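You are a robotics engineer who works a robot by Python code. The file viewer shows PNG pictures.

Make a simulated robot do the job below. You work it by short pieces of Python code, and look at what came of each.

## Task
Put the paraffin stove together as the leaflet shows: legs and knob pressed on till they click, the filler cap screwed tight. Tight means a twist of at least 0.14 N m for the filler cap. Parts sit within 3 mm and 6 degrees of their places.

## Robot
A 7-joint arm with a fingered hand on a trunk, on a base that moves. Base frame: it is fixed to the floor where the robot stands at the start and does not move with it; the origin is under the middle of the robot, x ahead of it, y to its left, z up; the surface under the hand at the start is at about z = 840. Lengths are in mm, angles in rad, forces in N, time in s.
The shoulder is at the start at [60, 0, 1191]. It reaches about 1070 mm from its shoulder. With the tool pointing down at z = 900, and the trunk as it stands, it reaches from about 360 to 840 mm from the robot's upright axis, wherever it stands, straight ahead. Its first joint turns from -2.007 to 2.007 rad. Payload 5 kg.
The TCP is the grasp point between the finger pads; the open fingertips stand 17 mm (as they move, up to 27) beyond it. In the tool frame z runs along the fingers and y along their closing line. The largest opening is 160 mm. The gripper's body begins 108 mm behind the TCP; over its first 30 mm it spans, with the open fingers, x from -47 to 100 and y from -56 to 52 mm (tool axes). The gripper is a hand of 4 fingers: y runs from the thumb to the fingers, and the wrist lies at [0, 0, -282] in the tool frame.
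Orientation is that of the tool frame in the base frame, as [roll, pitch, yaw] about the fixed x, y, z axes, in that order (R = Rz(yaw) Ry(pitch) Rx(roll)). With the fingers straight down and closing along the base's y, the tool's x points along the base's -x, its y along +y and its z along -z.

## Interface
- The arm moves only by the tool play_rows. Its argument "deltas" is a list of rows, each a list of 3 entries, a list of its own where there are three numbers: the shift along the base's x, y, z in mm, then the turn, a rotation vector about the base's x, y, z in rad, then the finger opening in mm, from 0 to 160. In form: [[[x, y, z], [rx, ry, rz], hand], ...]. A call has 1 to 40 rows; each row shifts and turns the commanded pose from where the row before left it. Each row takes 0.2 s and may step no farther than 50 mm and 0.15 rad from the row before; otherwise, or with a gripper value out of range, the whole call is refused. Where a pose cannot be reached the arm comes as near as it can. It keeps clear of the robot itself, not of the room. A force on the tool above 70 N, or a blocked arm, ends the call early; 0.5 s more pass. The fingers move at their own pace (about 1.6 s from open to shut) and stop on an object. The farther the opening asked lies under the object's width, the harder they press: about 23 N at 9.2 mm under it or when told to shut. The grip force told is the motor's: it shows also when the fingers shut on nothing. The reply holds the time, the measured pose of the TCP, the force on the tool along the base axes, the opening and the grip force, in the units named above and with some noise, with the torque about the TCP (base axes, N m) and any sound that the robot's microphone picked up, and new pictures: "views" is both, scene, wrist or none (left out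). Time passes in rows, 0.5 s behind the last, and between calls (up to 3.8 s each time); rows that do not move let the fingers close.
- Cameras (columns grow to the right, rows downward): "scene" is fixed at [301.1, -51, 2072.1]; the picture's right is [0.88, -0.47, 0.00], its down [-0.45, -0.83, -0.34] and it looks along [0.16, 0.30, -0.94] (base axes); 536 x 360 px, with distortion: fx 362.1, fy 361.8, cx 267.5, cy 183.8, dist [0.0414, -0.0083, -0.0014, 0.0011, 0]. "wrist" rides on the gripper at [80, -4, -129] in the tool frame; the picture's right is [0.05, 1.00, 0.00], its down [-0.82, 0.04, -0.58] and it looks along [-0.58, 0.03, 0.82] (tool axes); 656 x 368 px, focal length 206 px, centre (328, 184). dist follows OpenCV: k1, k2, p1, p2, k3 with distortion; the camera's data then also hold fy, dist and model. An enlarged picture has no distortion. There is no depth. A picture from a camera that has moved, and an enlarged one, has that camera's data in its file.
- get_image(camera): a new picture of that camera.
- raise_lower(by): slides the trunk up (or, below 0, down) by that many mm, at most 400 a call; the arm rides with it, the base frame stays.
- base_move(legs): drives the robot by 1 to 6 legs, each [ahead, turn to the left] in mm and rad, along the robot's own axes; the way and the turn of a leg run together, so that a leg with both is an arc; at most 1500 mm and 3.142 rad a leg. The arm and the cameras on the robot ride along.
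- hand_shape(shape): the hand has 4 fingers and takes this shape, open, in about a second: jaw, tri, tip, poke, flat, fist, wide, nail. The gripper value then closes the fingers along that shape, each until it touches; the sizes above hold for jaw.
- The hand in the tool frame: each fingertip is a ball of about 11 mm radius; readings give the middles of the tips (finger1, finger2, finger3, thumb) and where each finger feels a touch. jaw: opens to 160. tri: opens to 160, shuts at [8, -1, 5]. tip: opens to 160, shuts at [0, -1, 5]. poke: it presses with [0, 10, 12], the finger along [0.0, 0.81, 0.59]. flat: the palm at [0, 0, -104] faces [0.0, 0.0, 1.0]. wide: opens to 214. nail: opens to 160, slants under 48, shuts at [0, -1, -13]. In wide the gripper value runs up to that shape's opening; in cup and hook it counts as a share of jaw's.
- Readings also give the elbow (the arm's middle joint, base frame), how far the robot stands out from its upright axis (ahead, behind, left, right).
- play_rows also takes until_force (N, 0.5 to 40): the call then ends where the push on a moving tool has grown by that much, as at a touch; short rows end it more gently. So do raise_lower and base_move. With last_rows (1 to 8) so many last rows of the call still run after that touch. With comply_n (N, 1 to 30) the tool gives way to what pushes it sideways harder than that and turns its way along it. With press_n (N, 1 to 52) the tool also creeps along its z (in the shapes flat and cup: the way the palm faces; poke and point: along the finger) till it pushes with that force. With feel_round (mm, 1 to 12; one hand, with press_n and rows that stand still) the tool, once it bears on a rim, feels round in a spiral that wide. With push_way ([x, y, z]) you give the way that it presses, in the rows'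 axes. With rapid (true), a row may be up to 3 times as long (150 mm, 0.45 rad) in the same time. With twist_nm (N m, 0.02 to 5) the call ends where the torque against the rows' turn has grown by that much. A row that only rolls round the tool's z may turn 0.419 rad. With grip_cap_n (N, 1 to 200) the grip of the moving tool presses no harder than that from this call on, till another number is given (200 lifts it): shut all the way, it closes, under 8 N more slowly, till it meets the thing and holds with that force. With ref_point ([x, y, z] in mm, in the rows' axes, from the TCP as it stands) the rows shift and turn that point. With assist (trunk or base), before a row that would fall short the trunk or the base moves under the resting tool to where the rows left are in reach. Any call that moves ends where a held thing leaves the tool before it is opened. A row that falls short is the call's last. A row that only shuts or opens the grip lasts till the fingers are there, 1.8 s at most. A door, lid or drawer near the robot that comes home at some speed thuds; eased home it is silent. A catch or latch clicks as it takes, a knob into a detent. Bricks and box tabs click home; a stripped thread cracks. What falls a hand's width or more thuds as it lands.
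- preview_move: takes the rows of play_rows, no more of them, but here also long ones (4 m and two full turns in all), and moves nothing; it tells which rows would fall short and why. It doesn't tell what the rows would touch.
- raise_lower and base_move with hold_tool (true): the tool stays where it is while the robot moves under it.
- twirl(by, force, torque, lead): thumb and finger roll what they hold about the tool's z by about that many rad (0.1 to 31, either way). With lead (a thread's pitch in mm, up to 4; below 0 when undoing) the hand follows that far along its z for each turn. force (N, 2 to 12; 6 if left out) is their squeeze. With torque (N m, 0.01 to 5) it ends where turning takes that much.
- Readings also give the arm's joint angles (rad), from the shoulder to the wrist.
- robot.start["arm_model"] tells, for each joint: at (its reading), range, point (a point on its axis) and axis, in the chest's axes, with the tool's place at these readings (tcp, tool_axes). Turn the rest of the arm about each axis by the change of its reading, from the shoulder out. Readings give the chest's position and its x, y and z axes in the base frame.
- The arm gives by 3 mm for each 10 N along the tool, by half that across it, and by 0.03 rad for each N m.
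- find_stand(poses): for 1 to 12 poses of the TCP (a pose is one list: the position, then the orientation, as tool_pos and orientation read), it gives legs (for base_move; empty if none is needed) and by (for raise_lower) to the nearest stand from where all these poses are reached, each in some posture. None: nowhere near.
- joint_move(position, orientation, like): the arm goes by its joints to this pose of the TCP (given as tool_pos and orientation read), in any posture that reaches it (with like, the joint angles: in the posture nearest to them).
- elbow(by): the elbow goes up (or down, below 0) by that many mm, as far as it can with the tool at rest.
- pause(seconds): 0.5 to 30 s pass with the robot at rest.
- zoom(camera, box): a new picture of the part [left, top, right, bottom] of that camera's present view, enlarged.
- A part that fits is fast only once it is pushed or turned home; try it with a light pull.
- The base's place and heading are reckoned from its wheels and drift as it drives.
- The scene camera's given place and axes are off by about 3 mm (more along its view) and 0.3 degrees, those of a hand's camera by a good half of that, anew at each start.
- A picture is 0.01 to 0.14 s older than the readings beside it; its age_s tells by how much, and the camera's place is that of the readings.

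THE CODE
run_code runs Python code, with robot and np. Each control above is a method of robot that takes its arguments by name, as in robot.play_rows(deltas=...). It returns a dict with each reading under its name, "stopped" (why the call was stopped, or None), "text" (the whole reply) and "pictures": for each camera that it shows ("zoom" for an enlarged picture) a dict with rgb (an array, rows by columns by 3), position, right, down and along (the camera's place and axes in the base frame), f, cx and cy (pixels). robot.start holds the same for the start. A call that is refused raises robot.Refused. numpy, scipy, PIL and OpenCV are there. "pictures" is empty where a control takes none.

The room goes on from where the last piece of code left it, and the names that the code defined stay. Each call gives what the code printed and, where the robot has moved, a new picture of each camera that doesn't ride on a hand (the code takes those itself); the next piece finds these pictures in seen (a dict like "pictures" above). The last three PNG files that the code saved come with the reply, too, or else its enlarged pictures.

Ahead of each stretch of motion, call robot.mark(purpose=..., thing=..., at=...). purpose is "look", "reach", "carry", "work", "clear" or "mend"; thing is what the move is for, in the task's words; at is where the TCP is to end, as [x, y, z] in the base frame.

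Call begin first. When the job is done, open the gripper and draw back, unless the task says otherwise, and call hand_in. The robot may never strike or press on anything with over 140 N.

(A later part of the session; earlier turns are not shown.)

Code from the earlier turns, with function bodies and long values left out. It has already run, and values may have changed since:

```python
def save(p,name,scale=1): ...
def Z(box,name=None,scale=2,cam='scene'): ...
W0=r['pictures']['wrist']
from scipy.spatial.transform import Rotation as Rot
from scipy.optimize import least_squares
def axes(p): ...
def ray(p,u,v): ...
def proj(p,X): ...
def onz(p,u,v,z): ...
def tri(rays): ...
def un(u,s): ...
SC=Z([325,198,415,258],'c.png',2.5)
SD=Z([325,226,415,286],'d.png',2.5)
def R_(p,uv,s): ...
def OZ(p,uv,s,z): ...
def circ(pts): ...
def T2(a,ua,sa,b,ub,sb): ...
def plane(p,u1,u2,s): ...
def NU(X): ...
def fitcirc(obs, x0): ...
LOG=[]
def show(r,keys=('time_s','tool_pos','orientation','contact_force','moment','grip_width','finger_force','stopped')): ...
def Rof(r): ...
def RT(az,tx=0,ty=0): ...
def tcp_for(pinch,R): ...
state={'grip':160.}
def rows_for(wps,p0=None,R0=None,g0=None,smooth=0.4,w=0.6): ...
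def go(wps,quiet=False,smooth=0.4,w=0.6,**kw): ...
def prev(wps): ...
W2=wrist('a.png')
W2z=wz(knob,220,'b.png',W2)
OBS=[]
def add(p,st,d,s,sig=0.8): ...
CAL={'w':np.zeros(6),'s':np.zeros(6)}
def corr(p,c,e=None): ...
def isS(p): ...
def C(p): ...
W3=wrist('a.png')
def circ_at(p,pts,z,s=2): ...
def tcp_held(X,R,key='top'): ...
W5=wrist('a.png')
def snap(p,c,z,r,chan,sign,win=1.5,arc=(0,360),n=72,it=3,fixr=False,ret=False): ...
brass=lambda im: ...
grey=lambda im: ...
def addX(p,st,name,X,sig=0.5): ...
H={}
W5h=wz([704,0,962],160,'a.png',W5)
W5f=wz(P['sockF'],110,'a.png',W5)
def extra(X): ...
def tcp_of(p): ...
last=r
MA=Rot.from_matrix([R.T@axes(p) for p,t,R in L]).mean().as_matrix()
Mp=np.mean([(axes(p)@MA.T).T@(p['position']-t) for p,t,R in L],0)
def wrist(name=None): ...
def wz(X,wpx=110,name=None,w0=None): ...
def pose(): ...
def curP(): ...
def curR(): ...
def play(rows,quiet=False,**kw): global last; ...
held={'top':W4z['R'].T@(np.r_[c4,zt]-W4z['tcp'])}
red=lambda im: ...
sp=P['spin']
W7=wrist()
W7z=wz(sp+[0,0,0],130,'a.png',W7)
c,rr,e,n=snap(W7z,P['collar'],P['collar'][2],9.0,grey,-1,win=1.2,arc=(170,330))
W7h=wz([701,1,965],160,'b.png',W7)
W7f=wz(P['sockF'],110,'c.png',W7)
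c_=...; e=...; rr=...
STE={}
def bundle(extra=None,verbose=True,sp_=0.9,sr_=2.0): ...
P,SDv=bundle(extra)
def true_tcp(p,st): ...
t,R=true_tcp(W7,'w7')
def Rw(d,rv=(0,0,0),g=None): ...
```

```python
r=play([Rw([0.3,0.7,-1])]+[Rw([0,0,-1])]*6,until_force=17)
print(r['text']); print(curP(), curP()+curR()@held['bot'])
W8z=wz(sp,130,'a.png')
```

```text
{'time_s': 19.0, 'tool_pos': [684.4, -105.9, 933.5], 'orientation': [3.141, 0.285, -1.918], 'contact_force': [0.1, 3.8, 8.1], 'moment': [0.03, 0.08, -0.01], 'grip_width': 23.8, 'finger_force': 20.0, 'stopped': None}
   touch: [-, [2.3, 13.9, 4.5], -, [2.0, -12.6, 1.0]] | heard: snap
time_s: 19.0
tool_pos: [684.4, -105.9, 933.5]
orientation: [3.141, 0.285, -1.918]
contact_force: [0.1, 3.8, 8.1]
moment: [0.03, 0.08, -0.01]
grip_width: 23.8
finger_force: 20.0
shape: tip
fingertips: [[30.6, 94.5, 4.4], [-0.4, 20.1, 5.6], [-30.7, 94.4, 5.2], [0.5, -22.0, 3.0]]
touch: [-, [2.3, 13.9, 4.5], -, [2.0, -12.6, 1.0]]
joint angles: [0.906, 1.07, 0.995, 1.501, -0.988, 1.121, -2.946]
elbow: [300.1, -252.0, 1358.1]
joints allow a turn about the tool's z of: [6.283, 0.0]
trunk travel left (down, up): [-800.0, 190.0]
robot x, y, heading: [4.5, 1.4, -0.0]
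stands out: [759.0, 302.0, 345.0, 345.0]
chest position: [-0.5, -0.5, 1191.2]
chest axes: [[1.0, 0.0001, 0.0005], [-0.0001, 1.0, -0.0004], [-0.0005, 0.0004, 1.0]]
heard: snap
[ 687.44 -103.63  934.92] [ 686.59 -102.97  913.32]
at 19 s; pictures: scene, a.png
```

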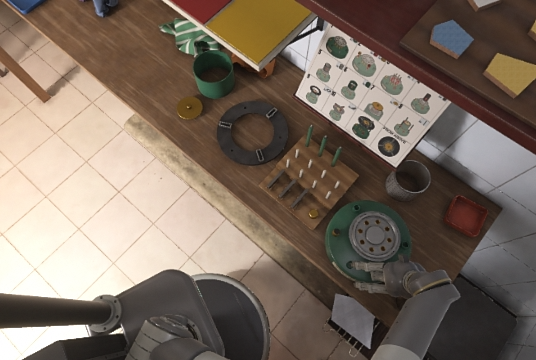

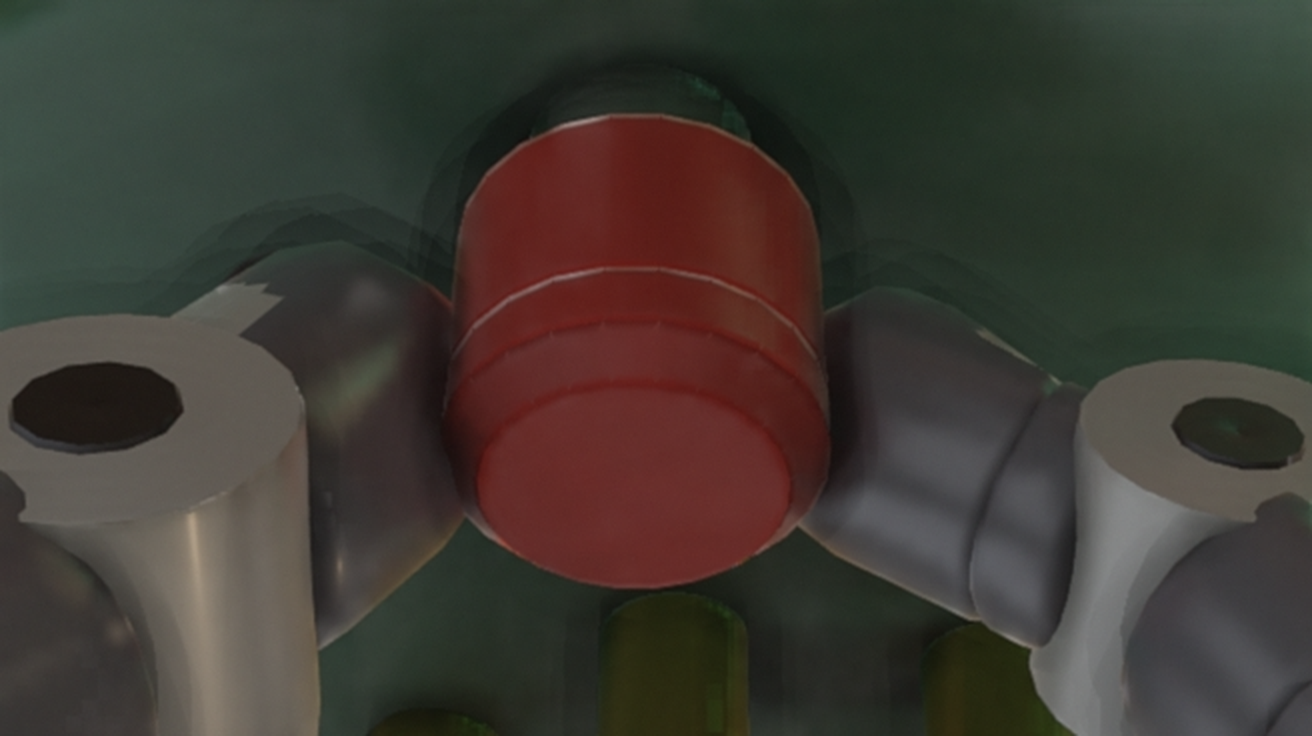

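```python
r=play([Rw([0.1,0.3,1.5]),Rw([0,0,1.5]),Rw([0,0,1.2]),Rw([0,0,0]),Rw([0,0,0])])
def intool(p,uv,s,x):
    o,d=ray(C(p),un(uv[0],s),un(uv[1],s)); t,R=tcp_of(p); o=R.T@(o-t); d=R.T@d; return o+d*(x-o[0])/d[0]
for x in (12,15):
    print(x,'thumb DIP',intool(W2z,(237,654),2,x),intool(W2z,(110,668),2,x),intool(W2z,(360,655),2,x),'PIP',intool(W2,(385,398),2,x+3))
    print(x,'finger DIP',intool(W2z,(1063,680),2,x-1),intool(W2z,(968,680),2,x-1),intool(W2z,(1158,700),2,x-1),'PIP',intool(W2,(888,422),2,x+1))
print('spare DIP',intool(W2,(1050,288),2,42),'PIP',intool(W2,(1050,345),2,44), intool(W5,(978,272),2,42),intool(W5,(1025,336),2,44))
```

```text
{'time_s': 20.1, 'tool_pos': [685.1, -104.8, 934.5], 'orientation': [3.141, 0.285, -1.918], 'contact_force': [-0.2, 3.7, 1.0], 'moment': [0.04, 0.03, 0.0], 'grip_width': 23.6, 'finger_force': 18.9, 'stopped': None}
   mean force: [0.42, 3.57, 1.75] | touch: [-, [2.6, 14.2, 3.9], -, [2.9, -13.2, 0.7]]
12 thumb DIP [ 12.   -42.88 -17.69] [ 12.   -54.72 -21.54] [ 12.   -30.17 -16.79] PIP [ 15.   -63.46 -54.03]
12 finger DIP [ 11.    46.41 -13.82] [ 11.    35.62 -14.72] [ 11.    55.92 -17.14] PIP [ 13.    58.65 -53.3 ]
15 thumb DIP [ 15.   -41.1  -22.62] [ 15.   -52.43 -26.3 ] [ 15.   -28.96 -21.75] PIP [ 18.   -60.65 -57.5 ]
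15 finger DIP [ 14.    44.28 -18.84] [ 14.    33.97 -19.7 ] [ 14.    53.38 -22.02] PIP [ 16.    55.91 -56.71]
spare DIP [ 42.    98.4  -33.22] PIP [ 44.    71.07 -65.67] [ 42.    85.6  -24.42] [ 44.    68.63 -62.69]
at 20 s; pictures: scene
```

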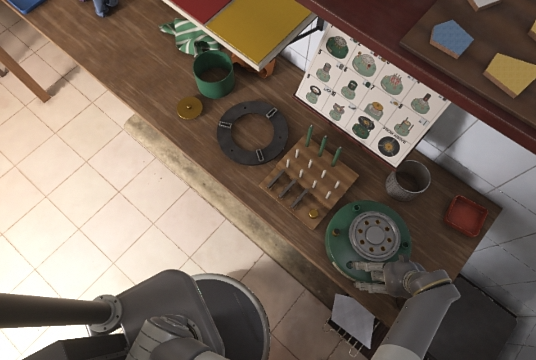

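```python
r=play([Rw([0,0.6,1.5]),Rw([0,0.4,1.3]),Rw([0,0,0]),Rw([0,0,0])])
W8z=wz(sp,130,'a.png')
cap=P['cap']; Rc=RT(168); pc=np.array([cap[0],cap[1],859.])
Rn=RT(61); neck=OZ(C(SD),(181,85),2.5,925); print(neck)
prev([(curP()+[0,0,70],None,None,100),(np.array([600,20,1030.]),RT(165,6),None,100),(tcp_for(pc+[0,0,100],Rc),Rc,None,200),(tcp_for(pc,Rc),Rc,None,200),(tcp_for(pc+[0,0,130],Rc),Rc,None,200),(tcp_for(neck+[0,0,70],Rn),Rn,None,200),(tcp_for(neck,Rn),Rn,None,200)])
```

```text
{'time_s': 21.0, 'tool_pos': [685.3, -104.8, 935.0], 'orientation': [3.139, 0.283, -1.919], 'contact_force': [-1.9, 2.2, -1.9], 'moment': [0.01, 0.04, 0.02], 'grip_width': 23.1, 'finger_force': 18.4, 'stopped': None}
   mean force: [-0.05, 2.7, -2.05] | touch: [-, [2.1, 13.8, 4.7], -, [2.4, -13.3, 1.8]]
[616.98  70.36 925.  ]
every row is in reach
fingertips at the last pose, as now bent (base frame): [[635.0, 168.0, 928.0], [625.0, 89.0, 926.0], [687.0, 138.0, 927.0], [604.0, 50.0, 929.0]]
at 21 s; pictures: scene, a.png
```

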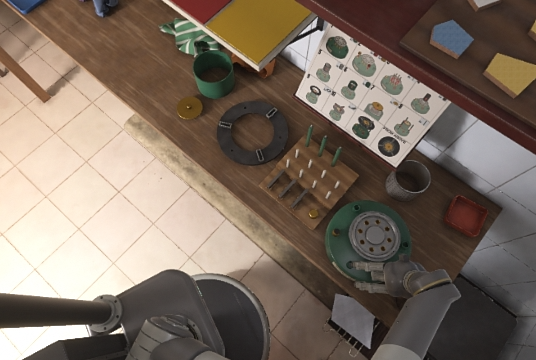

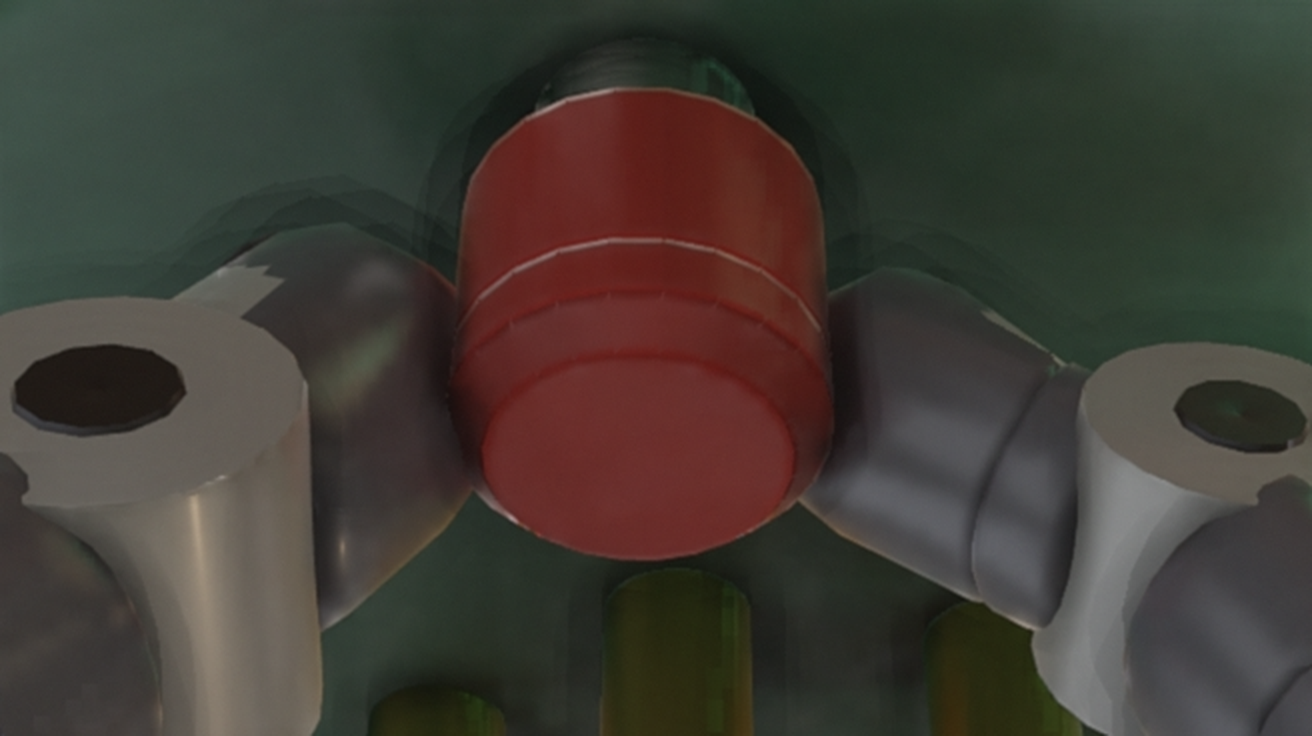

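```python
def fuse(p):
    t,R=tcp_of(p); t2=np.array(last['tool_pos']); R2=Rof(last)
    t=(t+t2)/2; R=Rot.from_matrix([R,R2]).mean().as_matrix()
    p['raw']=(p['position'],axes(p)); p['position']=t+R@Mp; p['right'],p['down'],p['along']=(R@MA).T; p['tcp'],p['R']=t,R; return p
def wrist(name=None):
    p=fuse(robot.get_image(camera='wrist')['pictures']['wrist']); state['pose']=(p['tcp'],p['R'])
    if name: save(p,name,2)
    return p
def wz(X,wpx=110,name=None,w0=None):
    w0=w0 or wrist(); u,v=proj(C(w0),X)[0]; h=wpx*368/656
    l=min(max(u-wpx/2,0),656-wpx); t=min(max(v-h/2,0),368-h)
    p=fuse(Z([float(l),float(t),float(l+wpx),float(t+h)],name,2,'wrist')); return p
def mark(purpose,thing,at): robot.mark(purpose=purpose,thing=thing,at=[float(x) for x in at])
state['pose']=None; p0=curP()
mark('clear','knob',p0+[0,0,70])
play([Rw([0,0,0],g=45)],quiet=True)
mark('reach','filler cap',tcp_for(pc,Rc))
r=go([(p0+[0,0,30],None,45,90),(p0+[-5,0,85],None,None,160),(np.array([600,20,1030.]),RT(165,6),None,220),(tcp_for(pc+[0,0,120],Rc),Rc,None,220),(tcp_for(pc+[0,0,45],Rc),Rc,None,130)])
print(r['joint angles'],r['fingertips'])
W9=wrist('a.png'); W9z=wz(cap,130,'b.png',W9); W9n=wz(neck,130,'c.png',W9)
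```

```text
{'time_s': 26.1, 'tool_pos': [595.8, 170.9, 909.1], 'orientation': [3.141, -0.001, -1.777], 'contact_force': [0.4, -0.5, 0.1], 'moment': [-0.02, 0.03, 0.03], 'grip_width': 46.3, 'finger_force': 0.1, 'stopped': None}
[0.335, 0.918, 0.888, 1.744, -1.171, 1.089, -2.299] [[29.8, 122.1, -12.1], [-0.2, 33.6, 5.6], [-30.4, 123.7, -15.3], [0.5, -34.9, 4.6]]
at 26 s; pictures: scene, a.png, b.png, c.png
```

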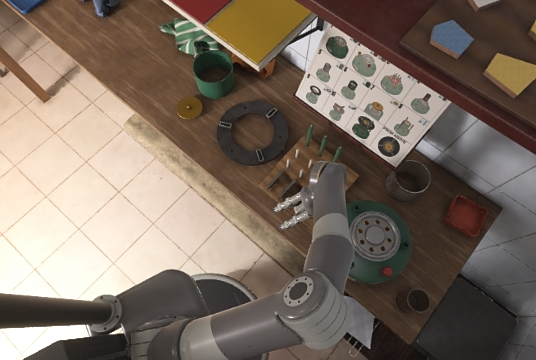

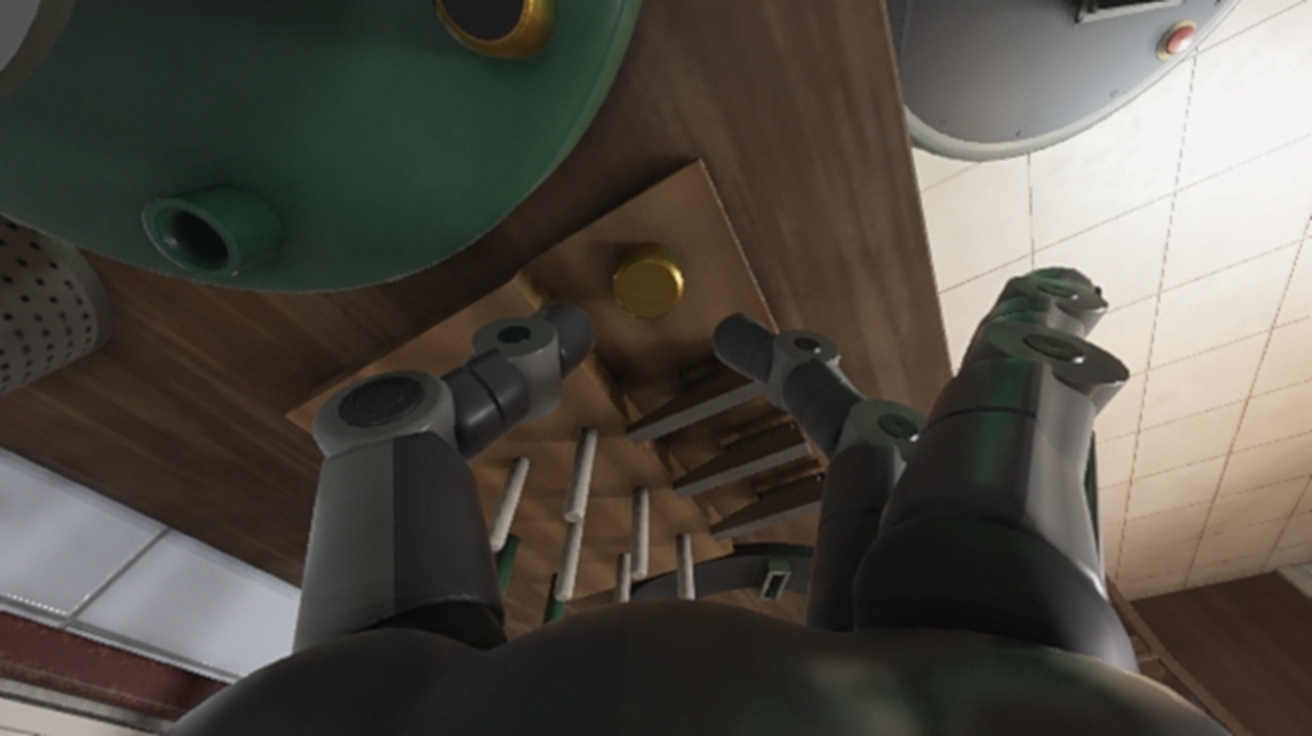

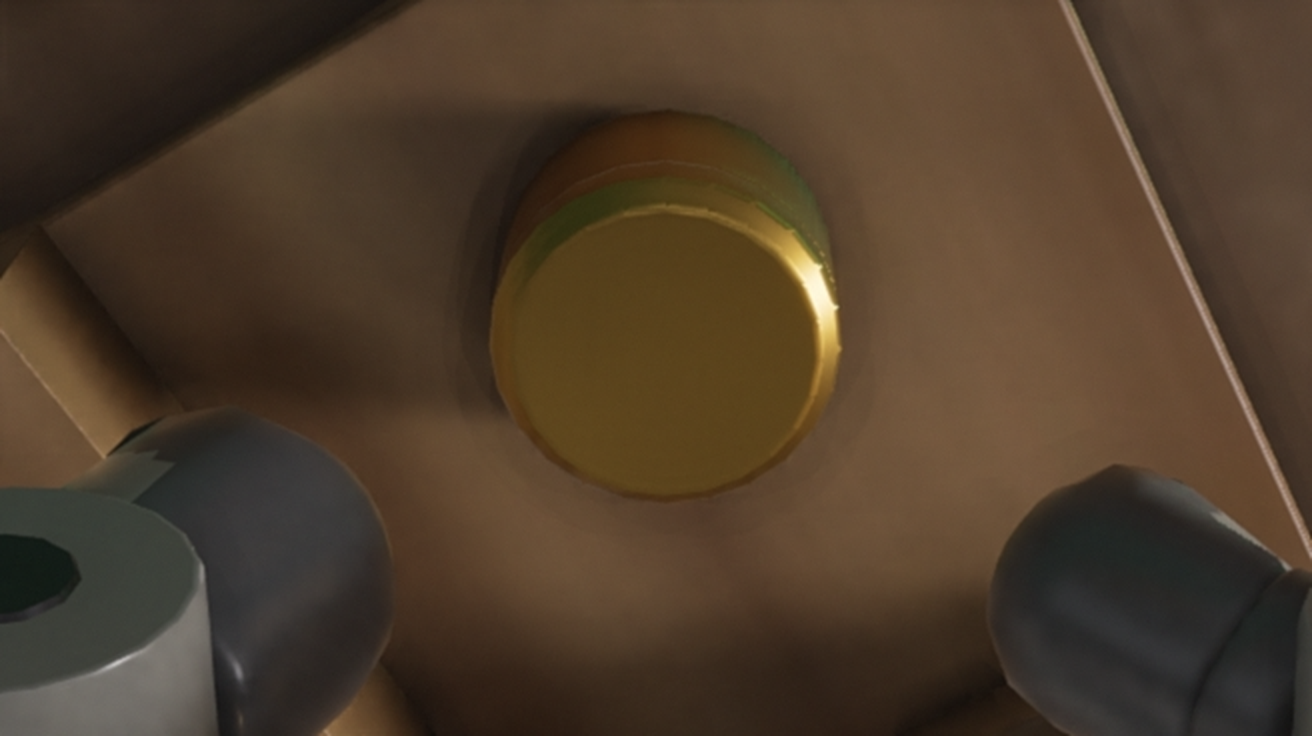

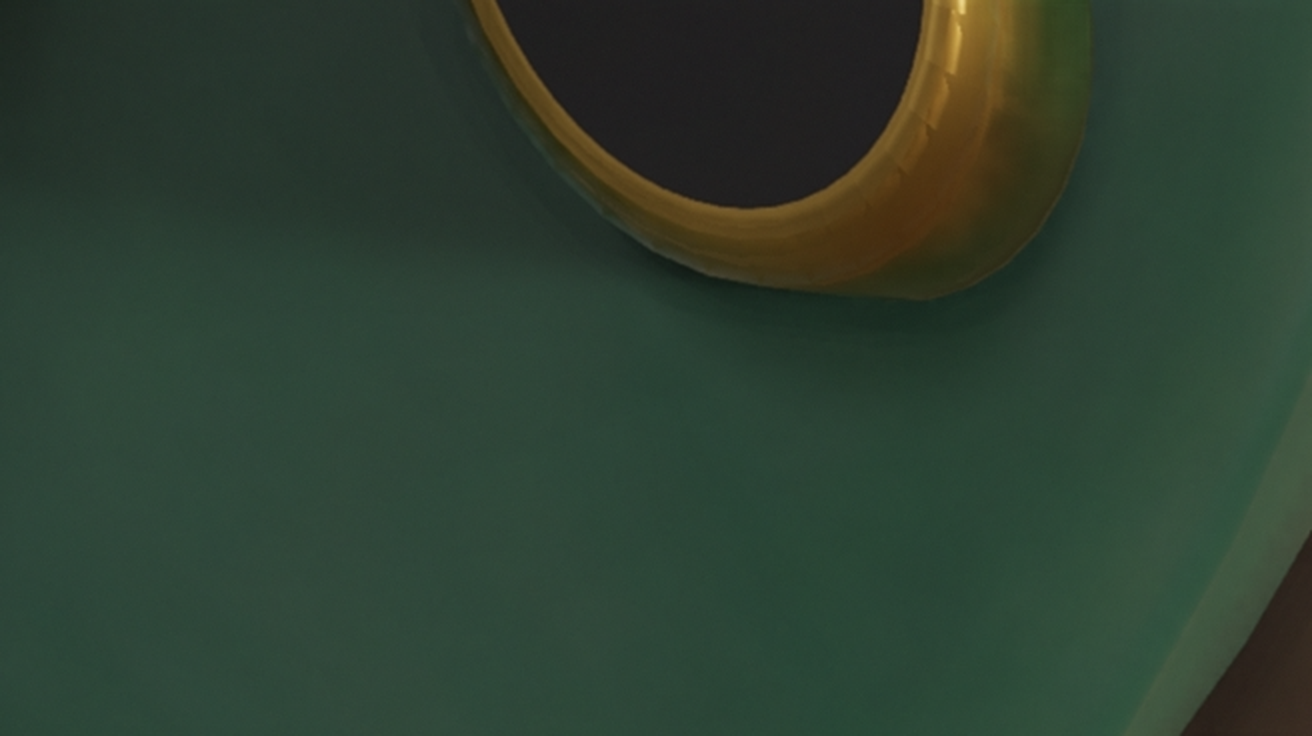

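```python
c_,rr,e=circ_at(W9z,[(512,355),(530,280),(590,228),(665,213),(745,232),(800,285),(819,350),(795,425),(735,478),(665,495),(590,472),(535,420)],867.7); print('cap',c_,rr,e); addX(W9z,'w9','cap',np.r_[c_,867.7],0.7)
print('cap bottom',circ_at(W9z,[(505,240),(540,170),(600,124),(668,110),(735,123),(795,170),(828,240)],843.7))
W9L=wz(P['sockL'],110,'a.png',W9); W9w=wz(P['F3'],160,'b.png',W9)
for k in ['F1','F2','F3','F4','B1','B2','B3','B4']: print(k,proj(C(W9w),P[k])*2+.5)
c_,rr,e,n=snap(SD,neck,925,8.5,grey,+1,win=1.5); print('neck S',c_,rr,e,n); addX(SD,'S','neck',np.r_[c_,925],0.5); rS=rr
c_,rr,e=circ_at(W9n,[(497,2),(540,85),(600,150),(670,193),(745,209),(820,192),(880,140),(915,70),(923,5)],925); print('neck W',c_,rr,e); addX(W9n,'w9','neck',np.r_[c_,925],2.0)
add(W9,'w9',{'plFR':(701,158)},2,0.8)
```

```text
cap [597.69 168.19] 13.551082422026752 0.14379822908382353
cap bottom (array([598.11, 170.03]), np.float64(16.120180331342528), np.float64(0.09773501444740491))
F1 [[1129.78  787.65]]
F2 [[926.24 610.38]]
F3 [[656.23 368.39]]
F4 [[289.79  45.63]]
B1 [[850.51 861.55]]
B2 [[618.94 693.7 ]]
B3 [[328.   487.68]]
B4 [[-64.06 209.61]]
neck S [616.59  70.44] 8.862966003849461 0.0764493204753478 72
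neck W [615.44  70.63] 9.11710689760287 0.055506678972111714
at 26 s; pictures: a.png, b.png
```

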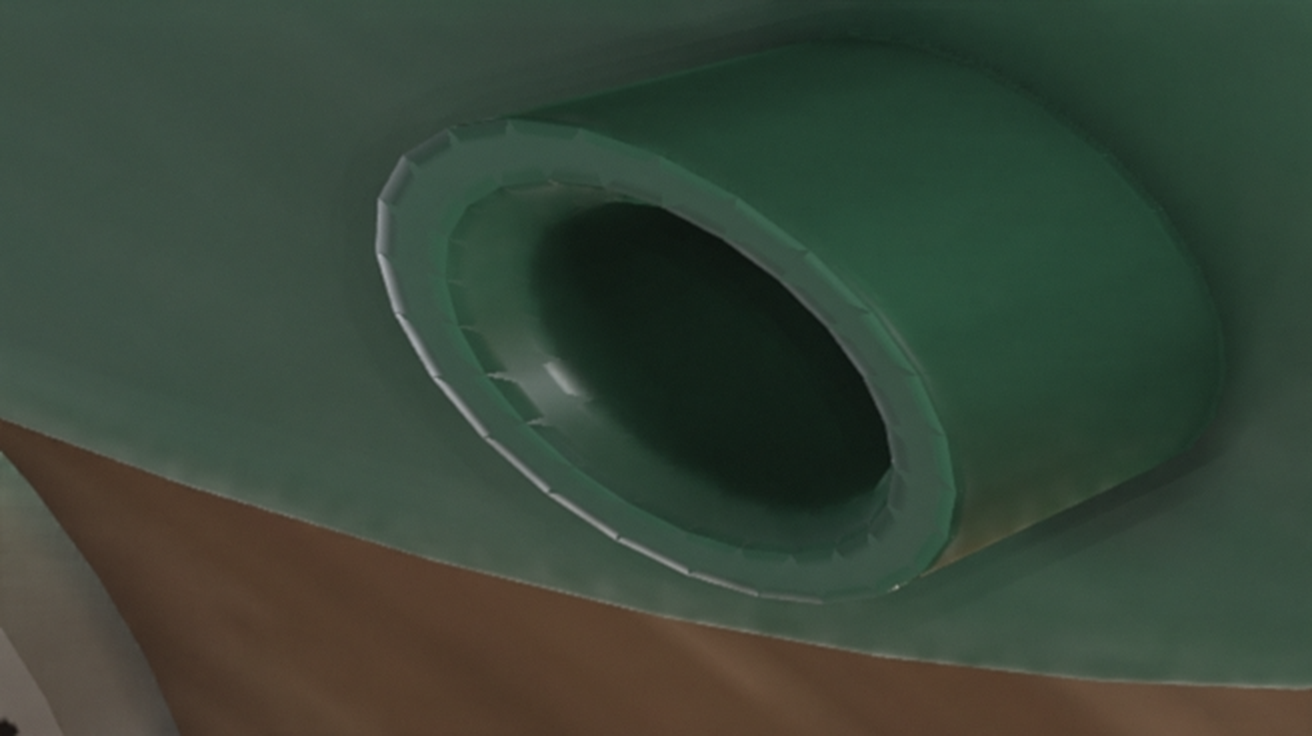

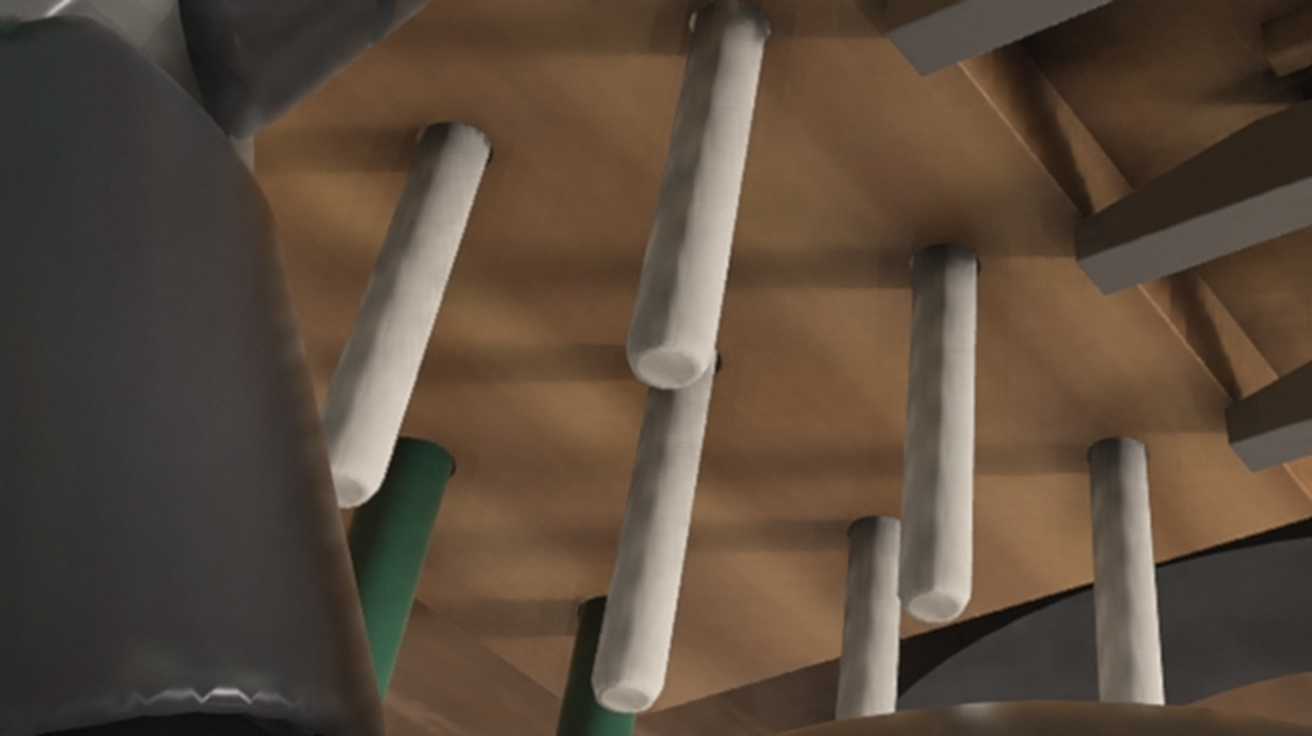

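```python
c_,rr,e=circ_at(W9L,[(377,247),(403,157),(510,120),(665,159),(805,251),(917,373),(955,493),(895,590),(757,596),(619,541),(486,437)],922.7); print('sockL',c_,rr,e); addX(W9L,'w9','sockL',np.r_[c_,922.7],1.0)
add(W9w,'w9',dict(F3=(668,368),F2=(936,605),B2=(626,697),B3=(345,492)),2,1.0)
OBS[:]=[o for o in OBS if not(o[1]=='S' and o[2] in('sockL','sockF'))]
for nme,pic,pts in (('sockL',SC,[(425,145),(440,108),(476,94),(512,107),(529,145),(514,180),(478,193),(441,180)]),('sockF',SD,[(338,567),(352,530),(390,515),(427,531),(443,569),(428,605),(392,620),(354,605)]),('sockR',SC,[(1141,688),(1156,652),(1193,637),(1230,652),(1245,690),(1230,726),(1193,741),(1156,726)])):
    c_,rr,e=circ_at(pic,pts,922.7,2.5); print(nme,c_,rr,e); addX(pic,'S',nme,np.r_[c_,922.7],0.6)
P,SDv=bundle(extra,sp_=0.8)
for k in ['cap','neck','sockL','sockF','h2','h6','F3','spin']: print(k,P[k],SDv[k])
t,R=true_tcp(W9,'w9'); print(t,W9['tcp'])
```

```text
sockL [717.18 108.37] 11.438280621129048 0.05840138485675753
sockL [717.77 107.59] 11.513002373040324 0.30476067956887987
sockF [601.65 -37.14] 10.91906376854041 0.20972472465800301
sockR [785.94 -66.46] 11.18971023207587 0.518316108801098
rms 0.46049664734883095 w [ 0.4   0.09 -1.17 -0.45 -0.08 -0.25] +- [0.89 1.25 1.22 1.68 1.6  1.64] 
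s [-2.03  1.18  2.64  0.38  0.86 -0.89] +- [2.34 2.24 2.41 1.79 1.89 1.78]
w0 [ 0.17 -0.35 -0.34 -0.05 -0.12  1.33]
w2 [-0.23  0.25 -0.   -1.18  0.42  2.35]
w3 [-0.12  0.64  0.59 -0.14 -0.49 -0.06]
w5 [ 0.05  0.4   0.11  0.85  0.26 -0.66]
w7 [-0.31 -0.94 -0.06  0.12  0.5  -1.62]
w9 [ 0.61 -0.09 -0.18 -0.12  0.23 -1.1 ]
cap [598.68 168.05 866.46] [0.91 0.87 1.7 ]
neck [616.26  69.87 925.01] [1.03 0.89 2.04]
sockL [717.26 107.39 923.31] [0.97 0.82 1.66]
sockF [601.01 -37.96 923.35] [0.96 1.   1.6 ]
h2 [746.99  -0.38 964.95] [0.87 0.86 1.59]
h6 [656.98   1.92 964.97] [0.88 0.9  1.59]
F3 [647.96 251.57 920.73] [0.85 0.8  1.58]
spin [ 684.67 -107.63  932.03] [0.95 1.03 1.6 ]
[596.74 170.17 908.94] [596.07 170.29 909.14]
at 26 s; pictures: none, as the robot has not moved
```

```python
def intoolz(p,uv,s,z):
    o,d=ray(C(p),un(uv[0],s),un(uv[1],s)); t,R=tcp_of(p); o=R.T@(o-t); d=R.T@d; return o+d*(z-o[2])/d[2]
print('tips',intoolz(W9z,(392,578),2,4),intoolz(W9z,(988,605),2,6))
state['pose']=(t,R); cap=P['cap']; pc=np.array([cap[0],cap[1],858.8])
r=go([(tcp_for(pc+[0,0,20],Rc),Rc,None,90),(tcp_for(pc,Rc),Rc,None,50)])
r=play([Rw([0,0,0],g=20),Rw([0,0,0],g=20)]); print(r['fingertips'])
W10=wrist(); W10z=wz(cap-[0,0,6],130,'a.png',W10)
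```

```text
tips [  0.61 -22.15   4.  ] [-0.63 22.86  6.  ]
{'time_s': 27.8, 'tool_pos': [595.7, 169.4, 879.7], 'orientation': [3.115, 0.011, -1.776], 'contact_force': [-5.0, -1.4, 38.6], 'moment': [0.33, 1.05, 0.07], 'grip_width': 47.2, 'finger_force': 0.0, 'stopped': None}
   touch: [-, [-3.8, 27.1, 13.8], -, -]
{'time_s': 29.9, 'tool_pos': [603.8, 166.8, 878.4], 'orientation': [-3.129, 0.011, -1.784], 'contact_force': [7.1, -3.1, 17.0], 'moment': [0.05, -0.03, -0.05], 'grip_width': 17.8, 'finger_force': 0.1, 'stopped': 'stopped in row 2: the held thing left the tool; the commanded pose is now the measured one'}
   mean force: [-6.61, 0.01, 28.57] | touch: [-, [-4.2, 5.9, 12.6], -, -] | stopped in row 2: the held thing left the tool; the commanded pose is now the measured one
[[29.8, 121.9, -12.6], [0.0, 10.4, 2.0], [-30.0, 122.9, -12.8], [0.0, -22.3, 3.8]]
at 30 s; pictures: scene, a.png
```

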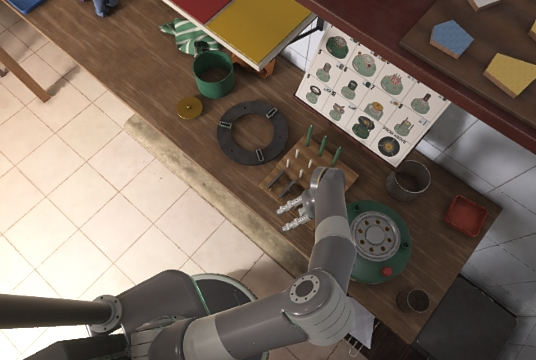

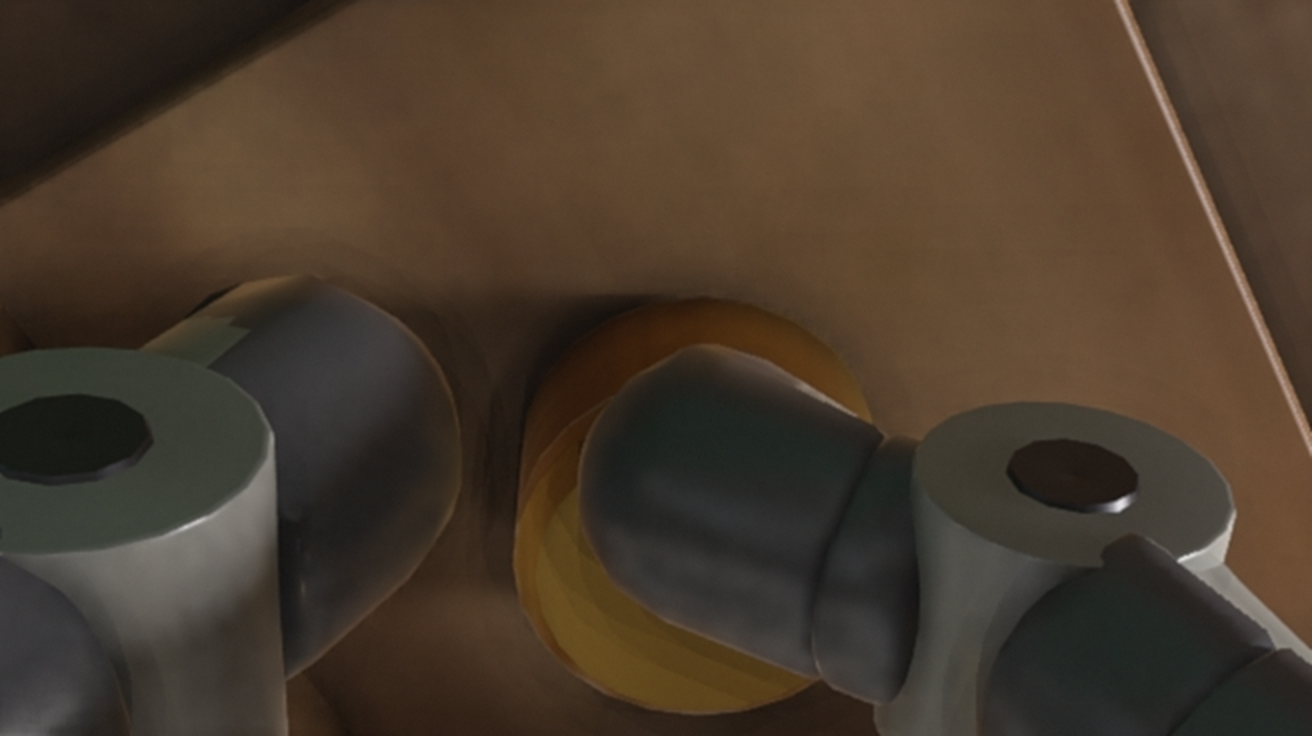

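```python
print(W10['tcp'],W10['raw'][0],W10['position'])
print('cap top-ish',circ_at(W10z,[(514,555),(530,618),(575,672),(640,707),(700,715),(770,703),(815,680)],863.5))
print('cap bottom',circ_at(W10z,[(530,420),(560,365),(620,315),(700,297),(770,312),(830,352),(868,410)],843.5))
for rr_ in LOG[-2:]: print(rr_['text'])
W10=wrist('a.png'); S10=Z([258,150,378,230],'b.png',2.5)
print(proj(C(W10),P['plFR'])*2+.5)
```

```text
[603.91 167.21 878.73] [ 588.8   87.7 1006.9] [ 588.52   87.28 1006.55]
cap top-ish (array([597.41, 185.81]), np.float64(15.727419471195365), np.float64(0.1340701895862344))
cap bottom (array([597.38, 186.75]), np.float64(15.798037550739124), np.float64(0.15567390829197164))
time_s: 27.8
tool_pos: [595.7, 169.4, 879.7]
orientation: [3.115, 0.011, -1.776]
contact_force: [-5.0, -1.4, 38.6]
moment: [0.33, 1.05, 0.07]
grip_width: 47.2
finger_force: 0.0
shape: tip
fingertips: [[29.8, 122.1, -12.1], [-0.6, 29.6, 3.0], [-30.4, 123.7, -15.3], [0.5, -34.9, 4.6]]
touch: [-, [-3.8, 27.1, 13.8], -, -]
joint angles: [0.328, 0.99, 0.871, 1.716, -1.194, 1.072, -2.3]
elbow: [390.8, -79.5, 1381.0]
joints allow a turn about the tool's z of: [6.283, -0.698]
trunk travel left (down, up): [-800.0, 190.0]
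robot x, y, heading: [4.4, 1.4, -0.0]
stands out: [684.0, 302.0, 345.0, 345.0]
chest position: [-0.6, -0.5, 1189.6]
chest axes: [[1.0, 0.0001, 0.0024], [-0.0001, 1.0, 0.0007], [-0.0024, -0.0007, 1.0]]
time_s: 29.9
tool_pos: [603.8, 166.8, 878.4]
orientation: [-3.129, 0.011, -1.784]
contact_force: [7.1, -3.1, 17.0]
mean force: [-6.61, 0.01, 28.57]
moment: [0.05, -0.03, -0.05]
grip_width: 17.8
finger_force: 0.1
shape: tip
fingertips: [[29.8, 121.9, -12.6], [0.0, 10.4, 2.0], [-30.0, 122.9, -12.8], [0.0, -22.3, 3.8]]
touch: [-, [-4.2, 5.9, 12.6], -, -]
joint angles: [0.323, 0.974, 0.86, 1.735, -1.216, 1.033, -2.248]
elbow: [389.4, -79.8, 1386.7]
joints allow a turn about the tool's z of: [6.283, -0.698]
trunk travel left (down, up): [-800.0, 190.0]
robot x, y, heading: [4.7, 1.4, -0.0]
stands out: [681.0, 302.0, 345.0, 345.0]
chest position: [-0.5, -0.8, 1191.3]
chest axes: [[1.0, -0.0006, 0.0006], [0.0006, 1.0, 0.0004], [-0.0006, -0.0004, 1.0]]
stopped in row 2: the held thing left the tool; the commanded pose is now the measured one
[[729.04 177.09]]
at 30 s; pictures: a.png, b.png
```

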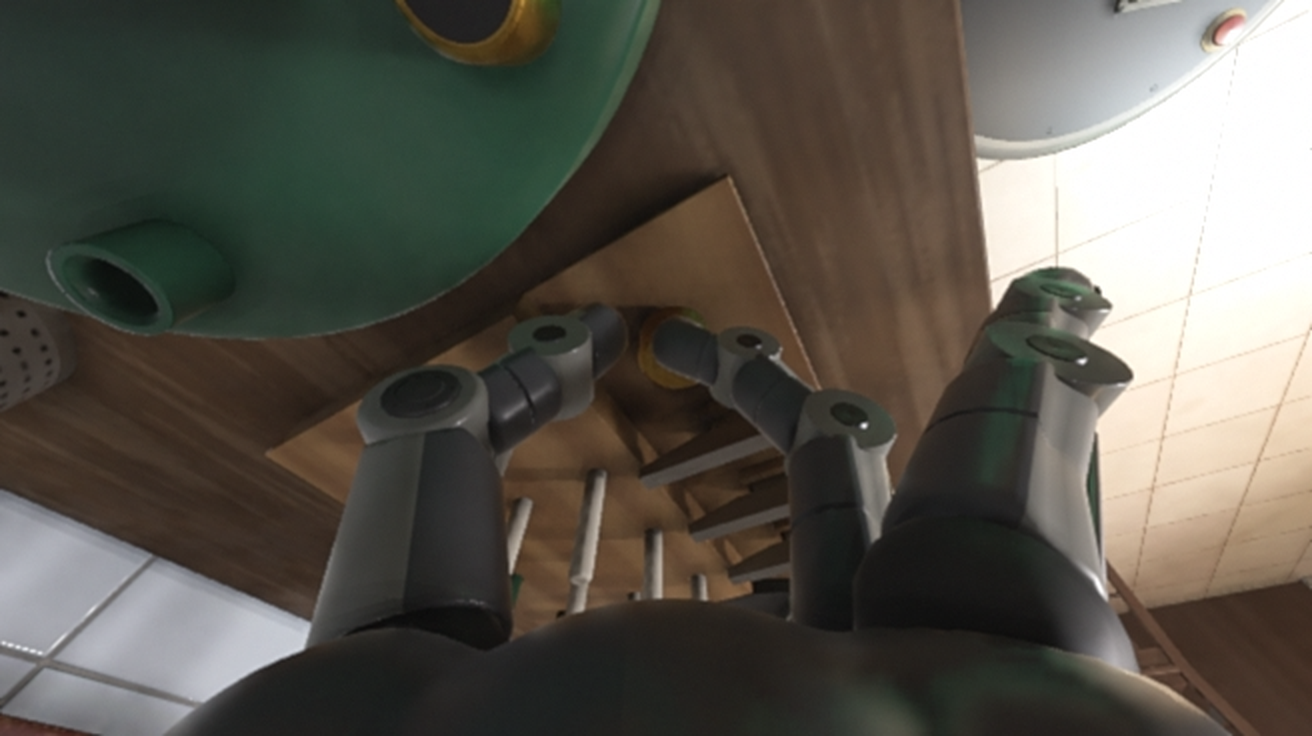

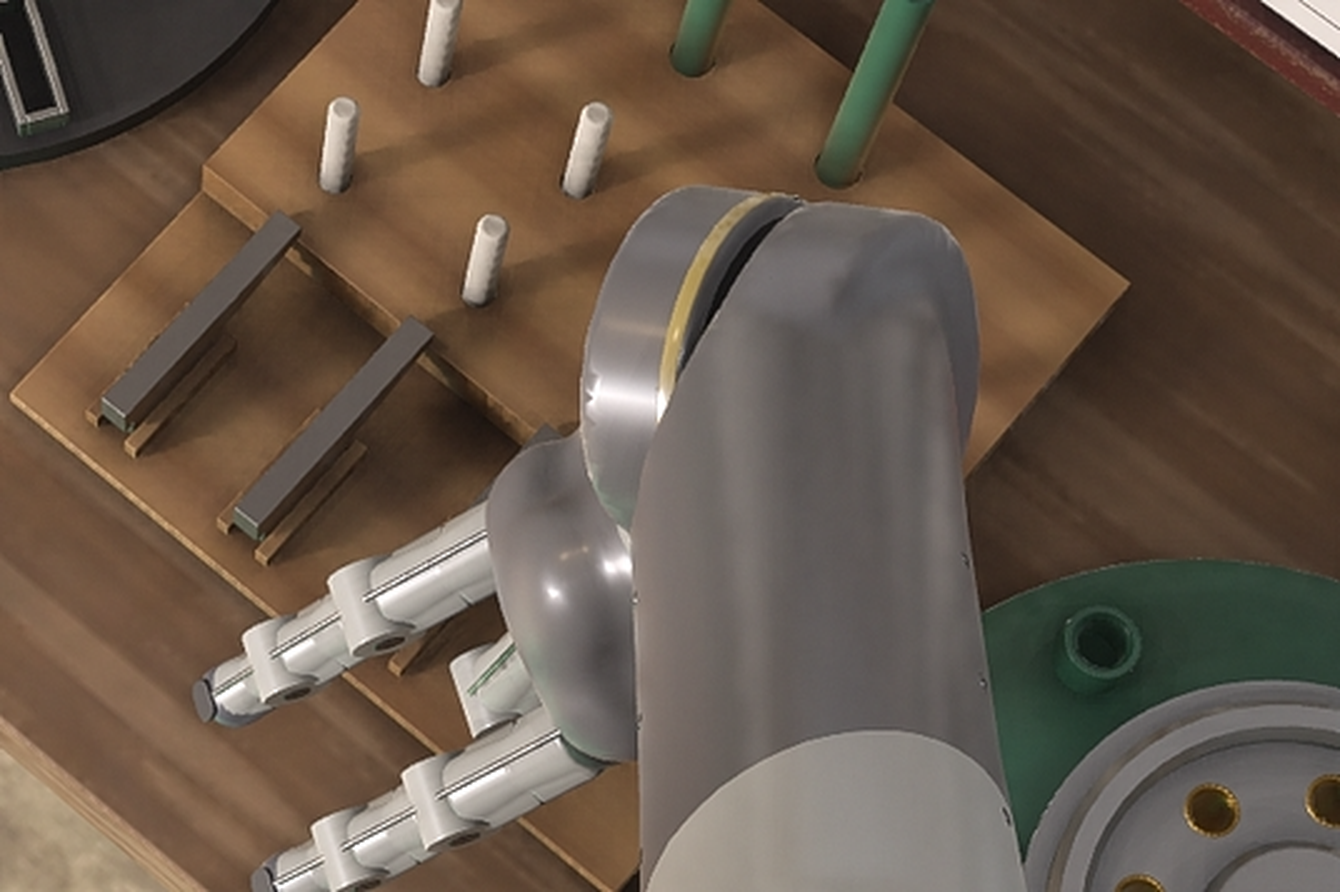

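```python
cap=np.array([597.4,186.2,866.5]); Rc=RT(164); pc=np.array([cap[0],cap[1],858.8])
mark('mend','filler cap',tcp_for(pc,Rc))
p0=curP()
r=go([(p0+[0,0,14],None,None,50),(tcp_for(pc+[0,0,30],Rc),Rc,46,60)])
W11=wrist(); W11z=wz(cap,130,'a.png',W11)
```

```text
{'time_s': 31.5, 'tool_pos': [592.1, 186.2, 887.9], 'orientation': [3.132, -0.007, -1.849], 'contact_force': [0.0, 1.0, 0.3], 'moment': [-0.03, 0.02, 0.02], 'grip_width': 45.9, 'finger_force': 0.0, 'stopped': None}
at 32 s; pictures: scene, a.png
```

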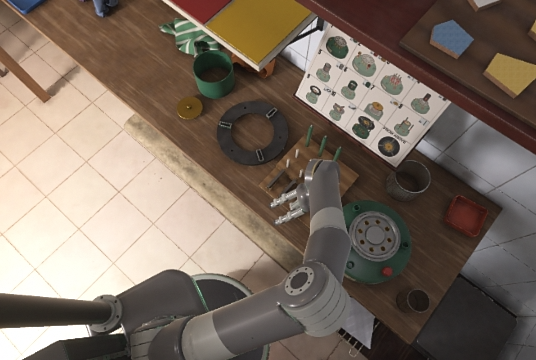

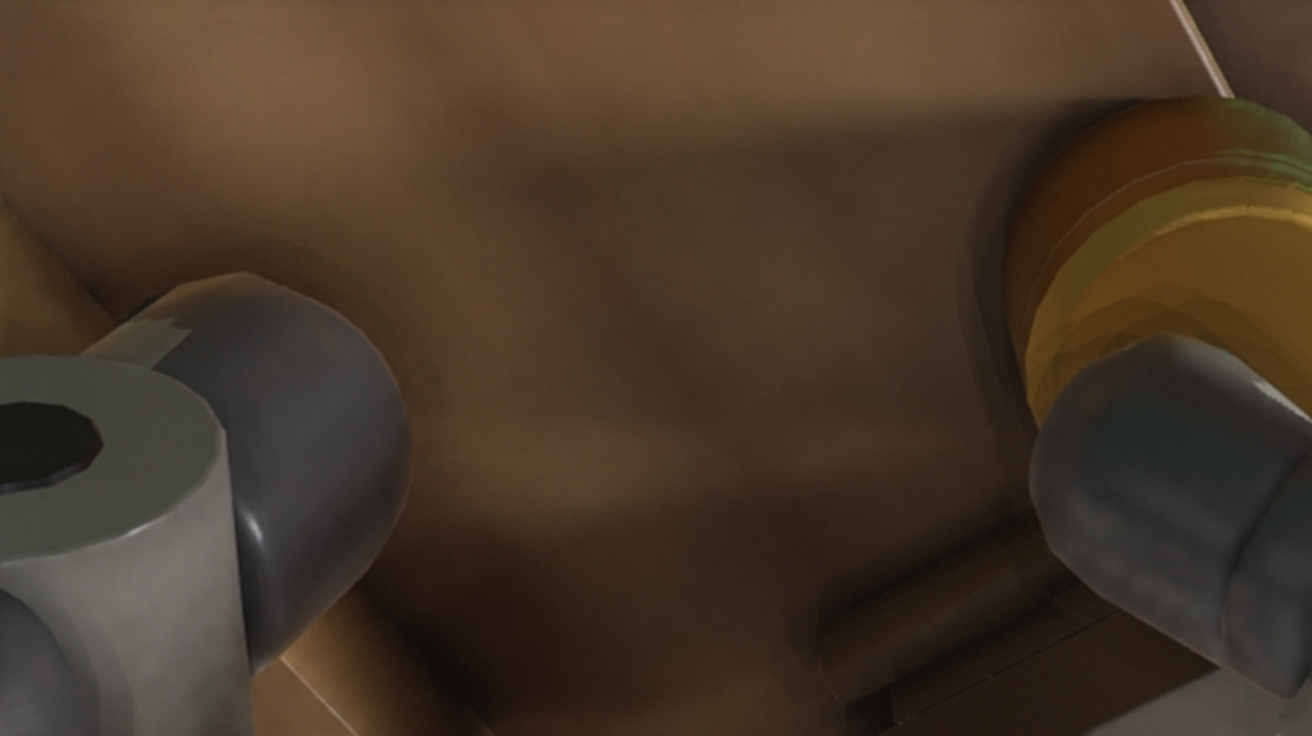

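```python
X=OZ(C(W11z),(1230,350),2,866.5); print(X)
W11z=wz(X,130,'a.png',W11); save(W11,'b.png',2)
```

```text
[551.32 195.25 866.5 ]
at 32 s; pictures: a.png, b.png
```

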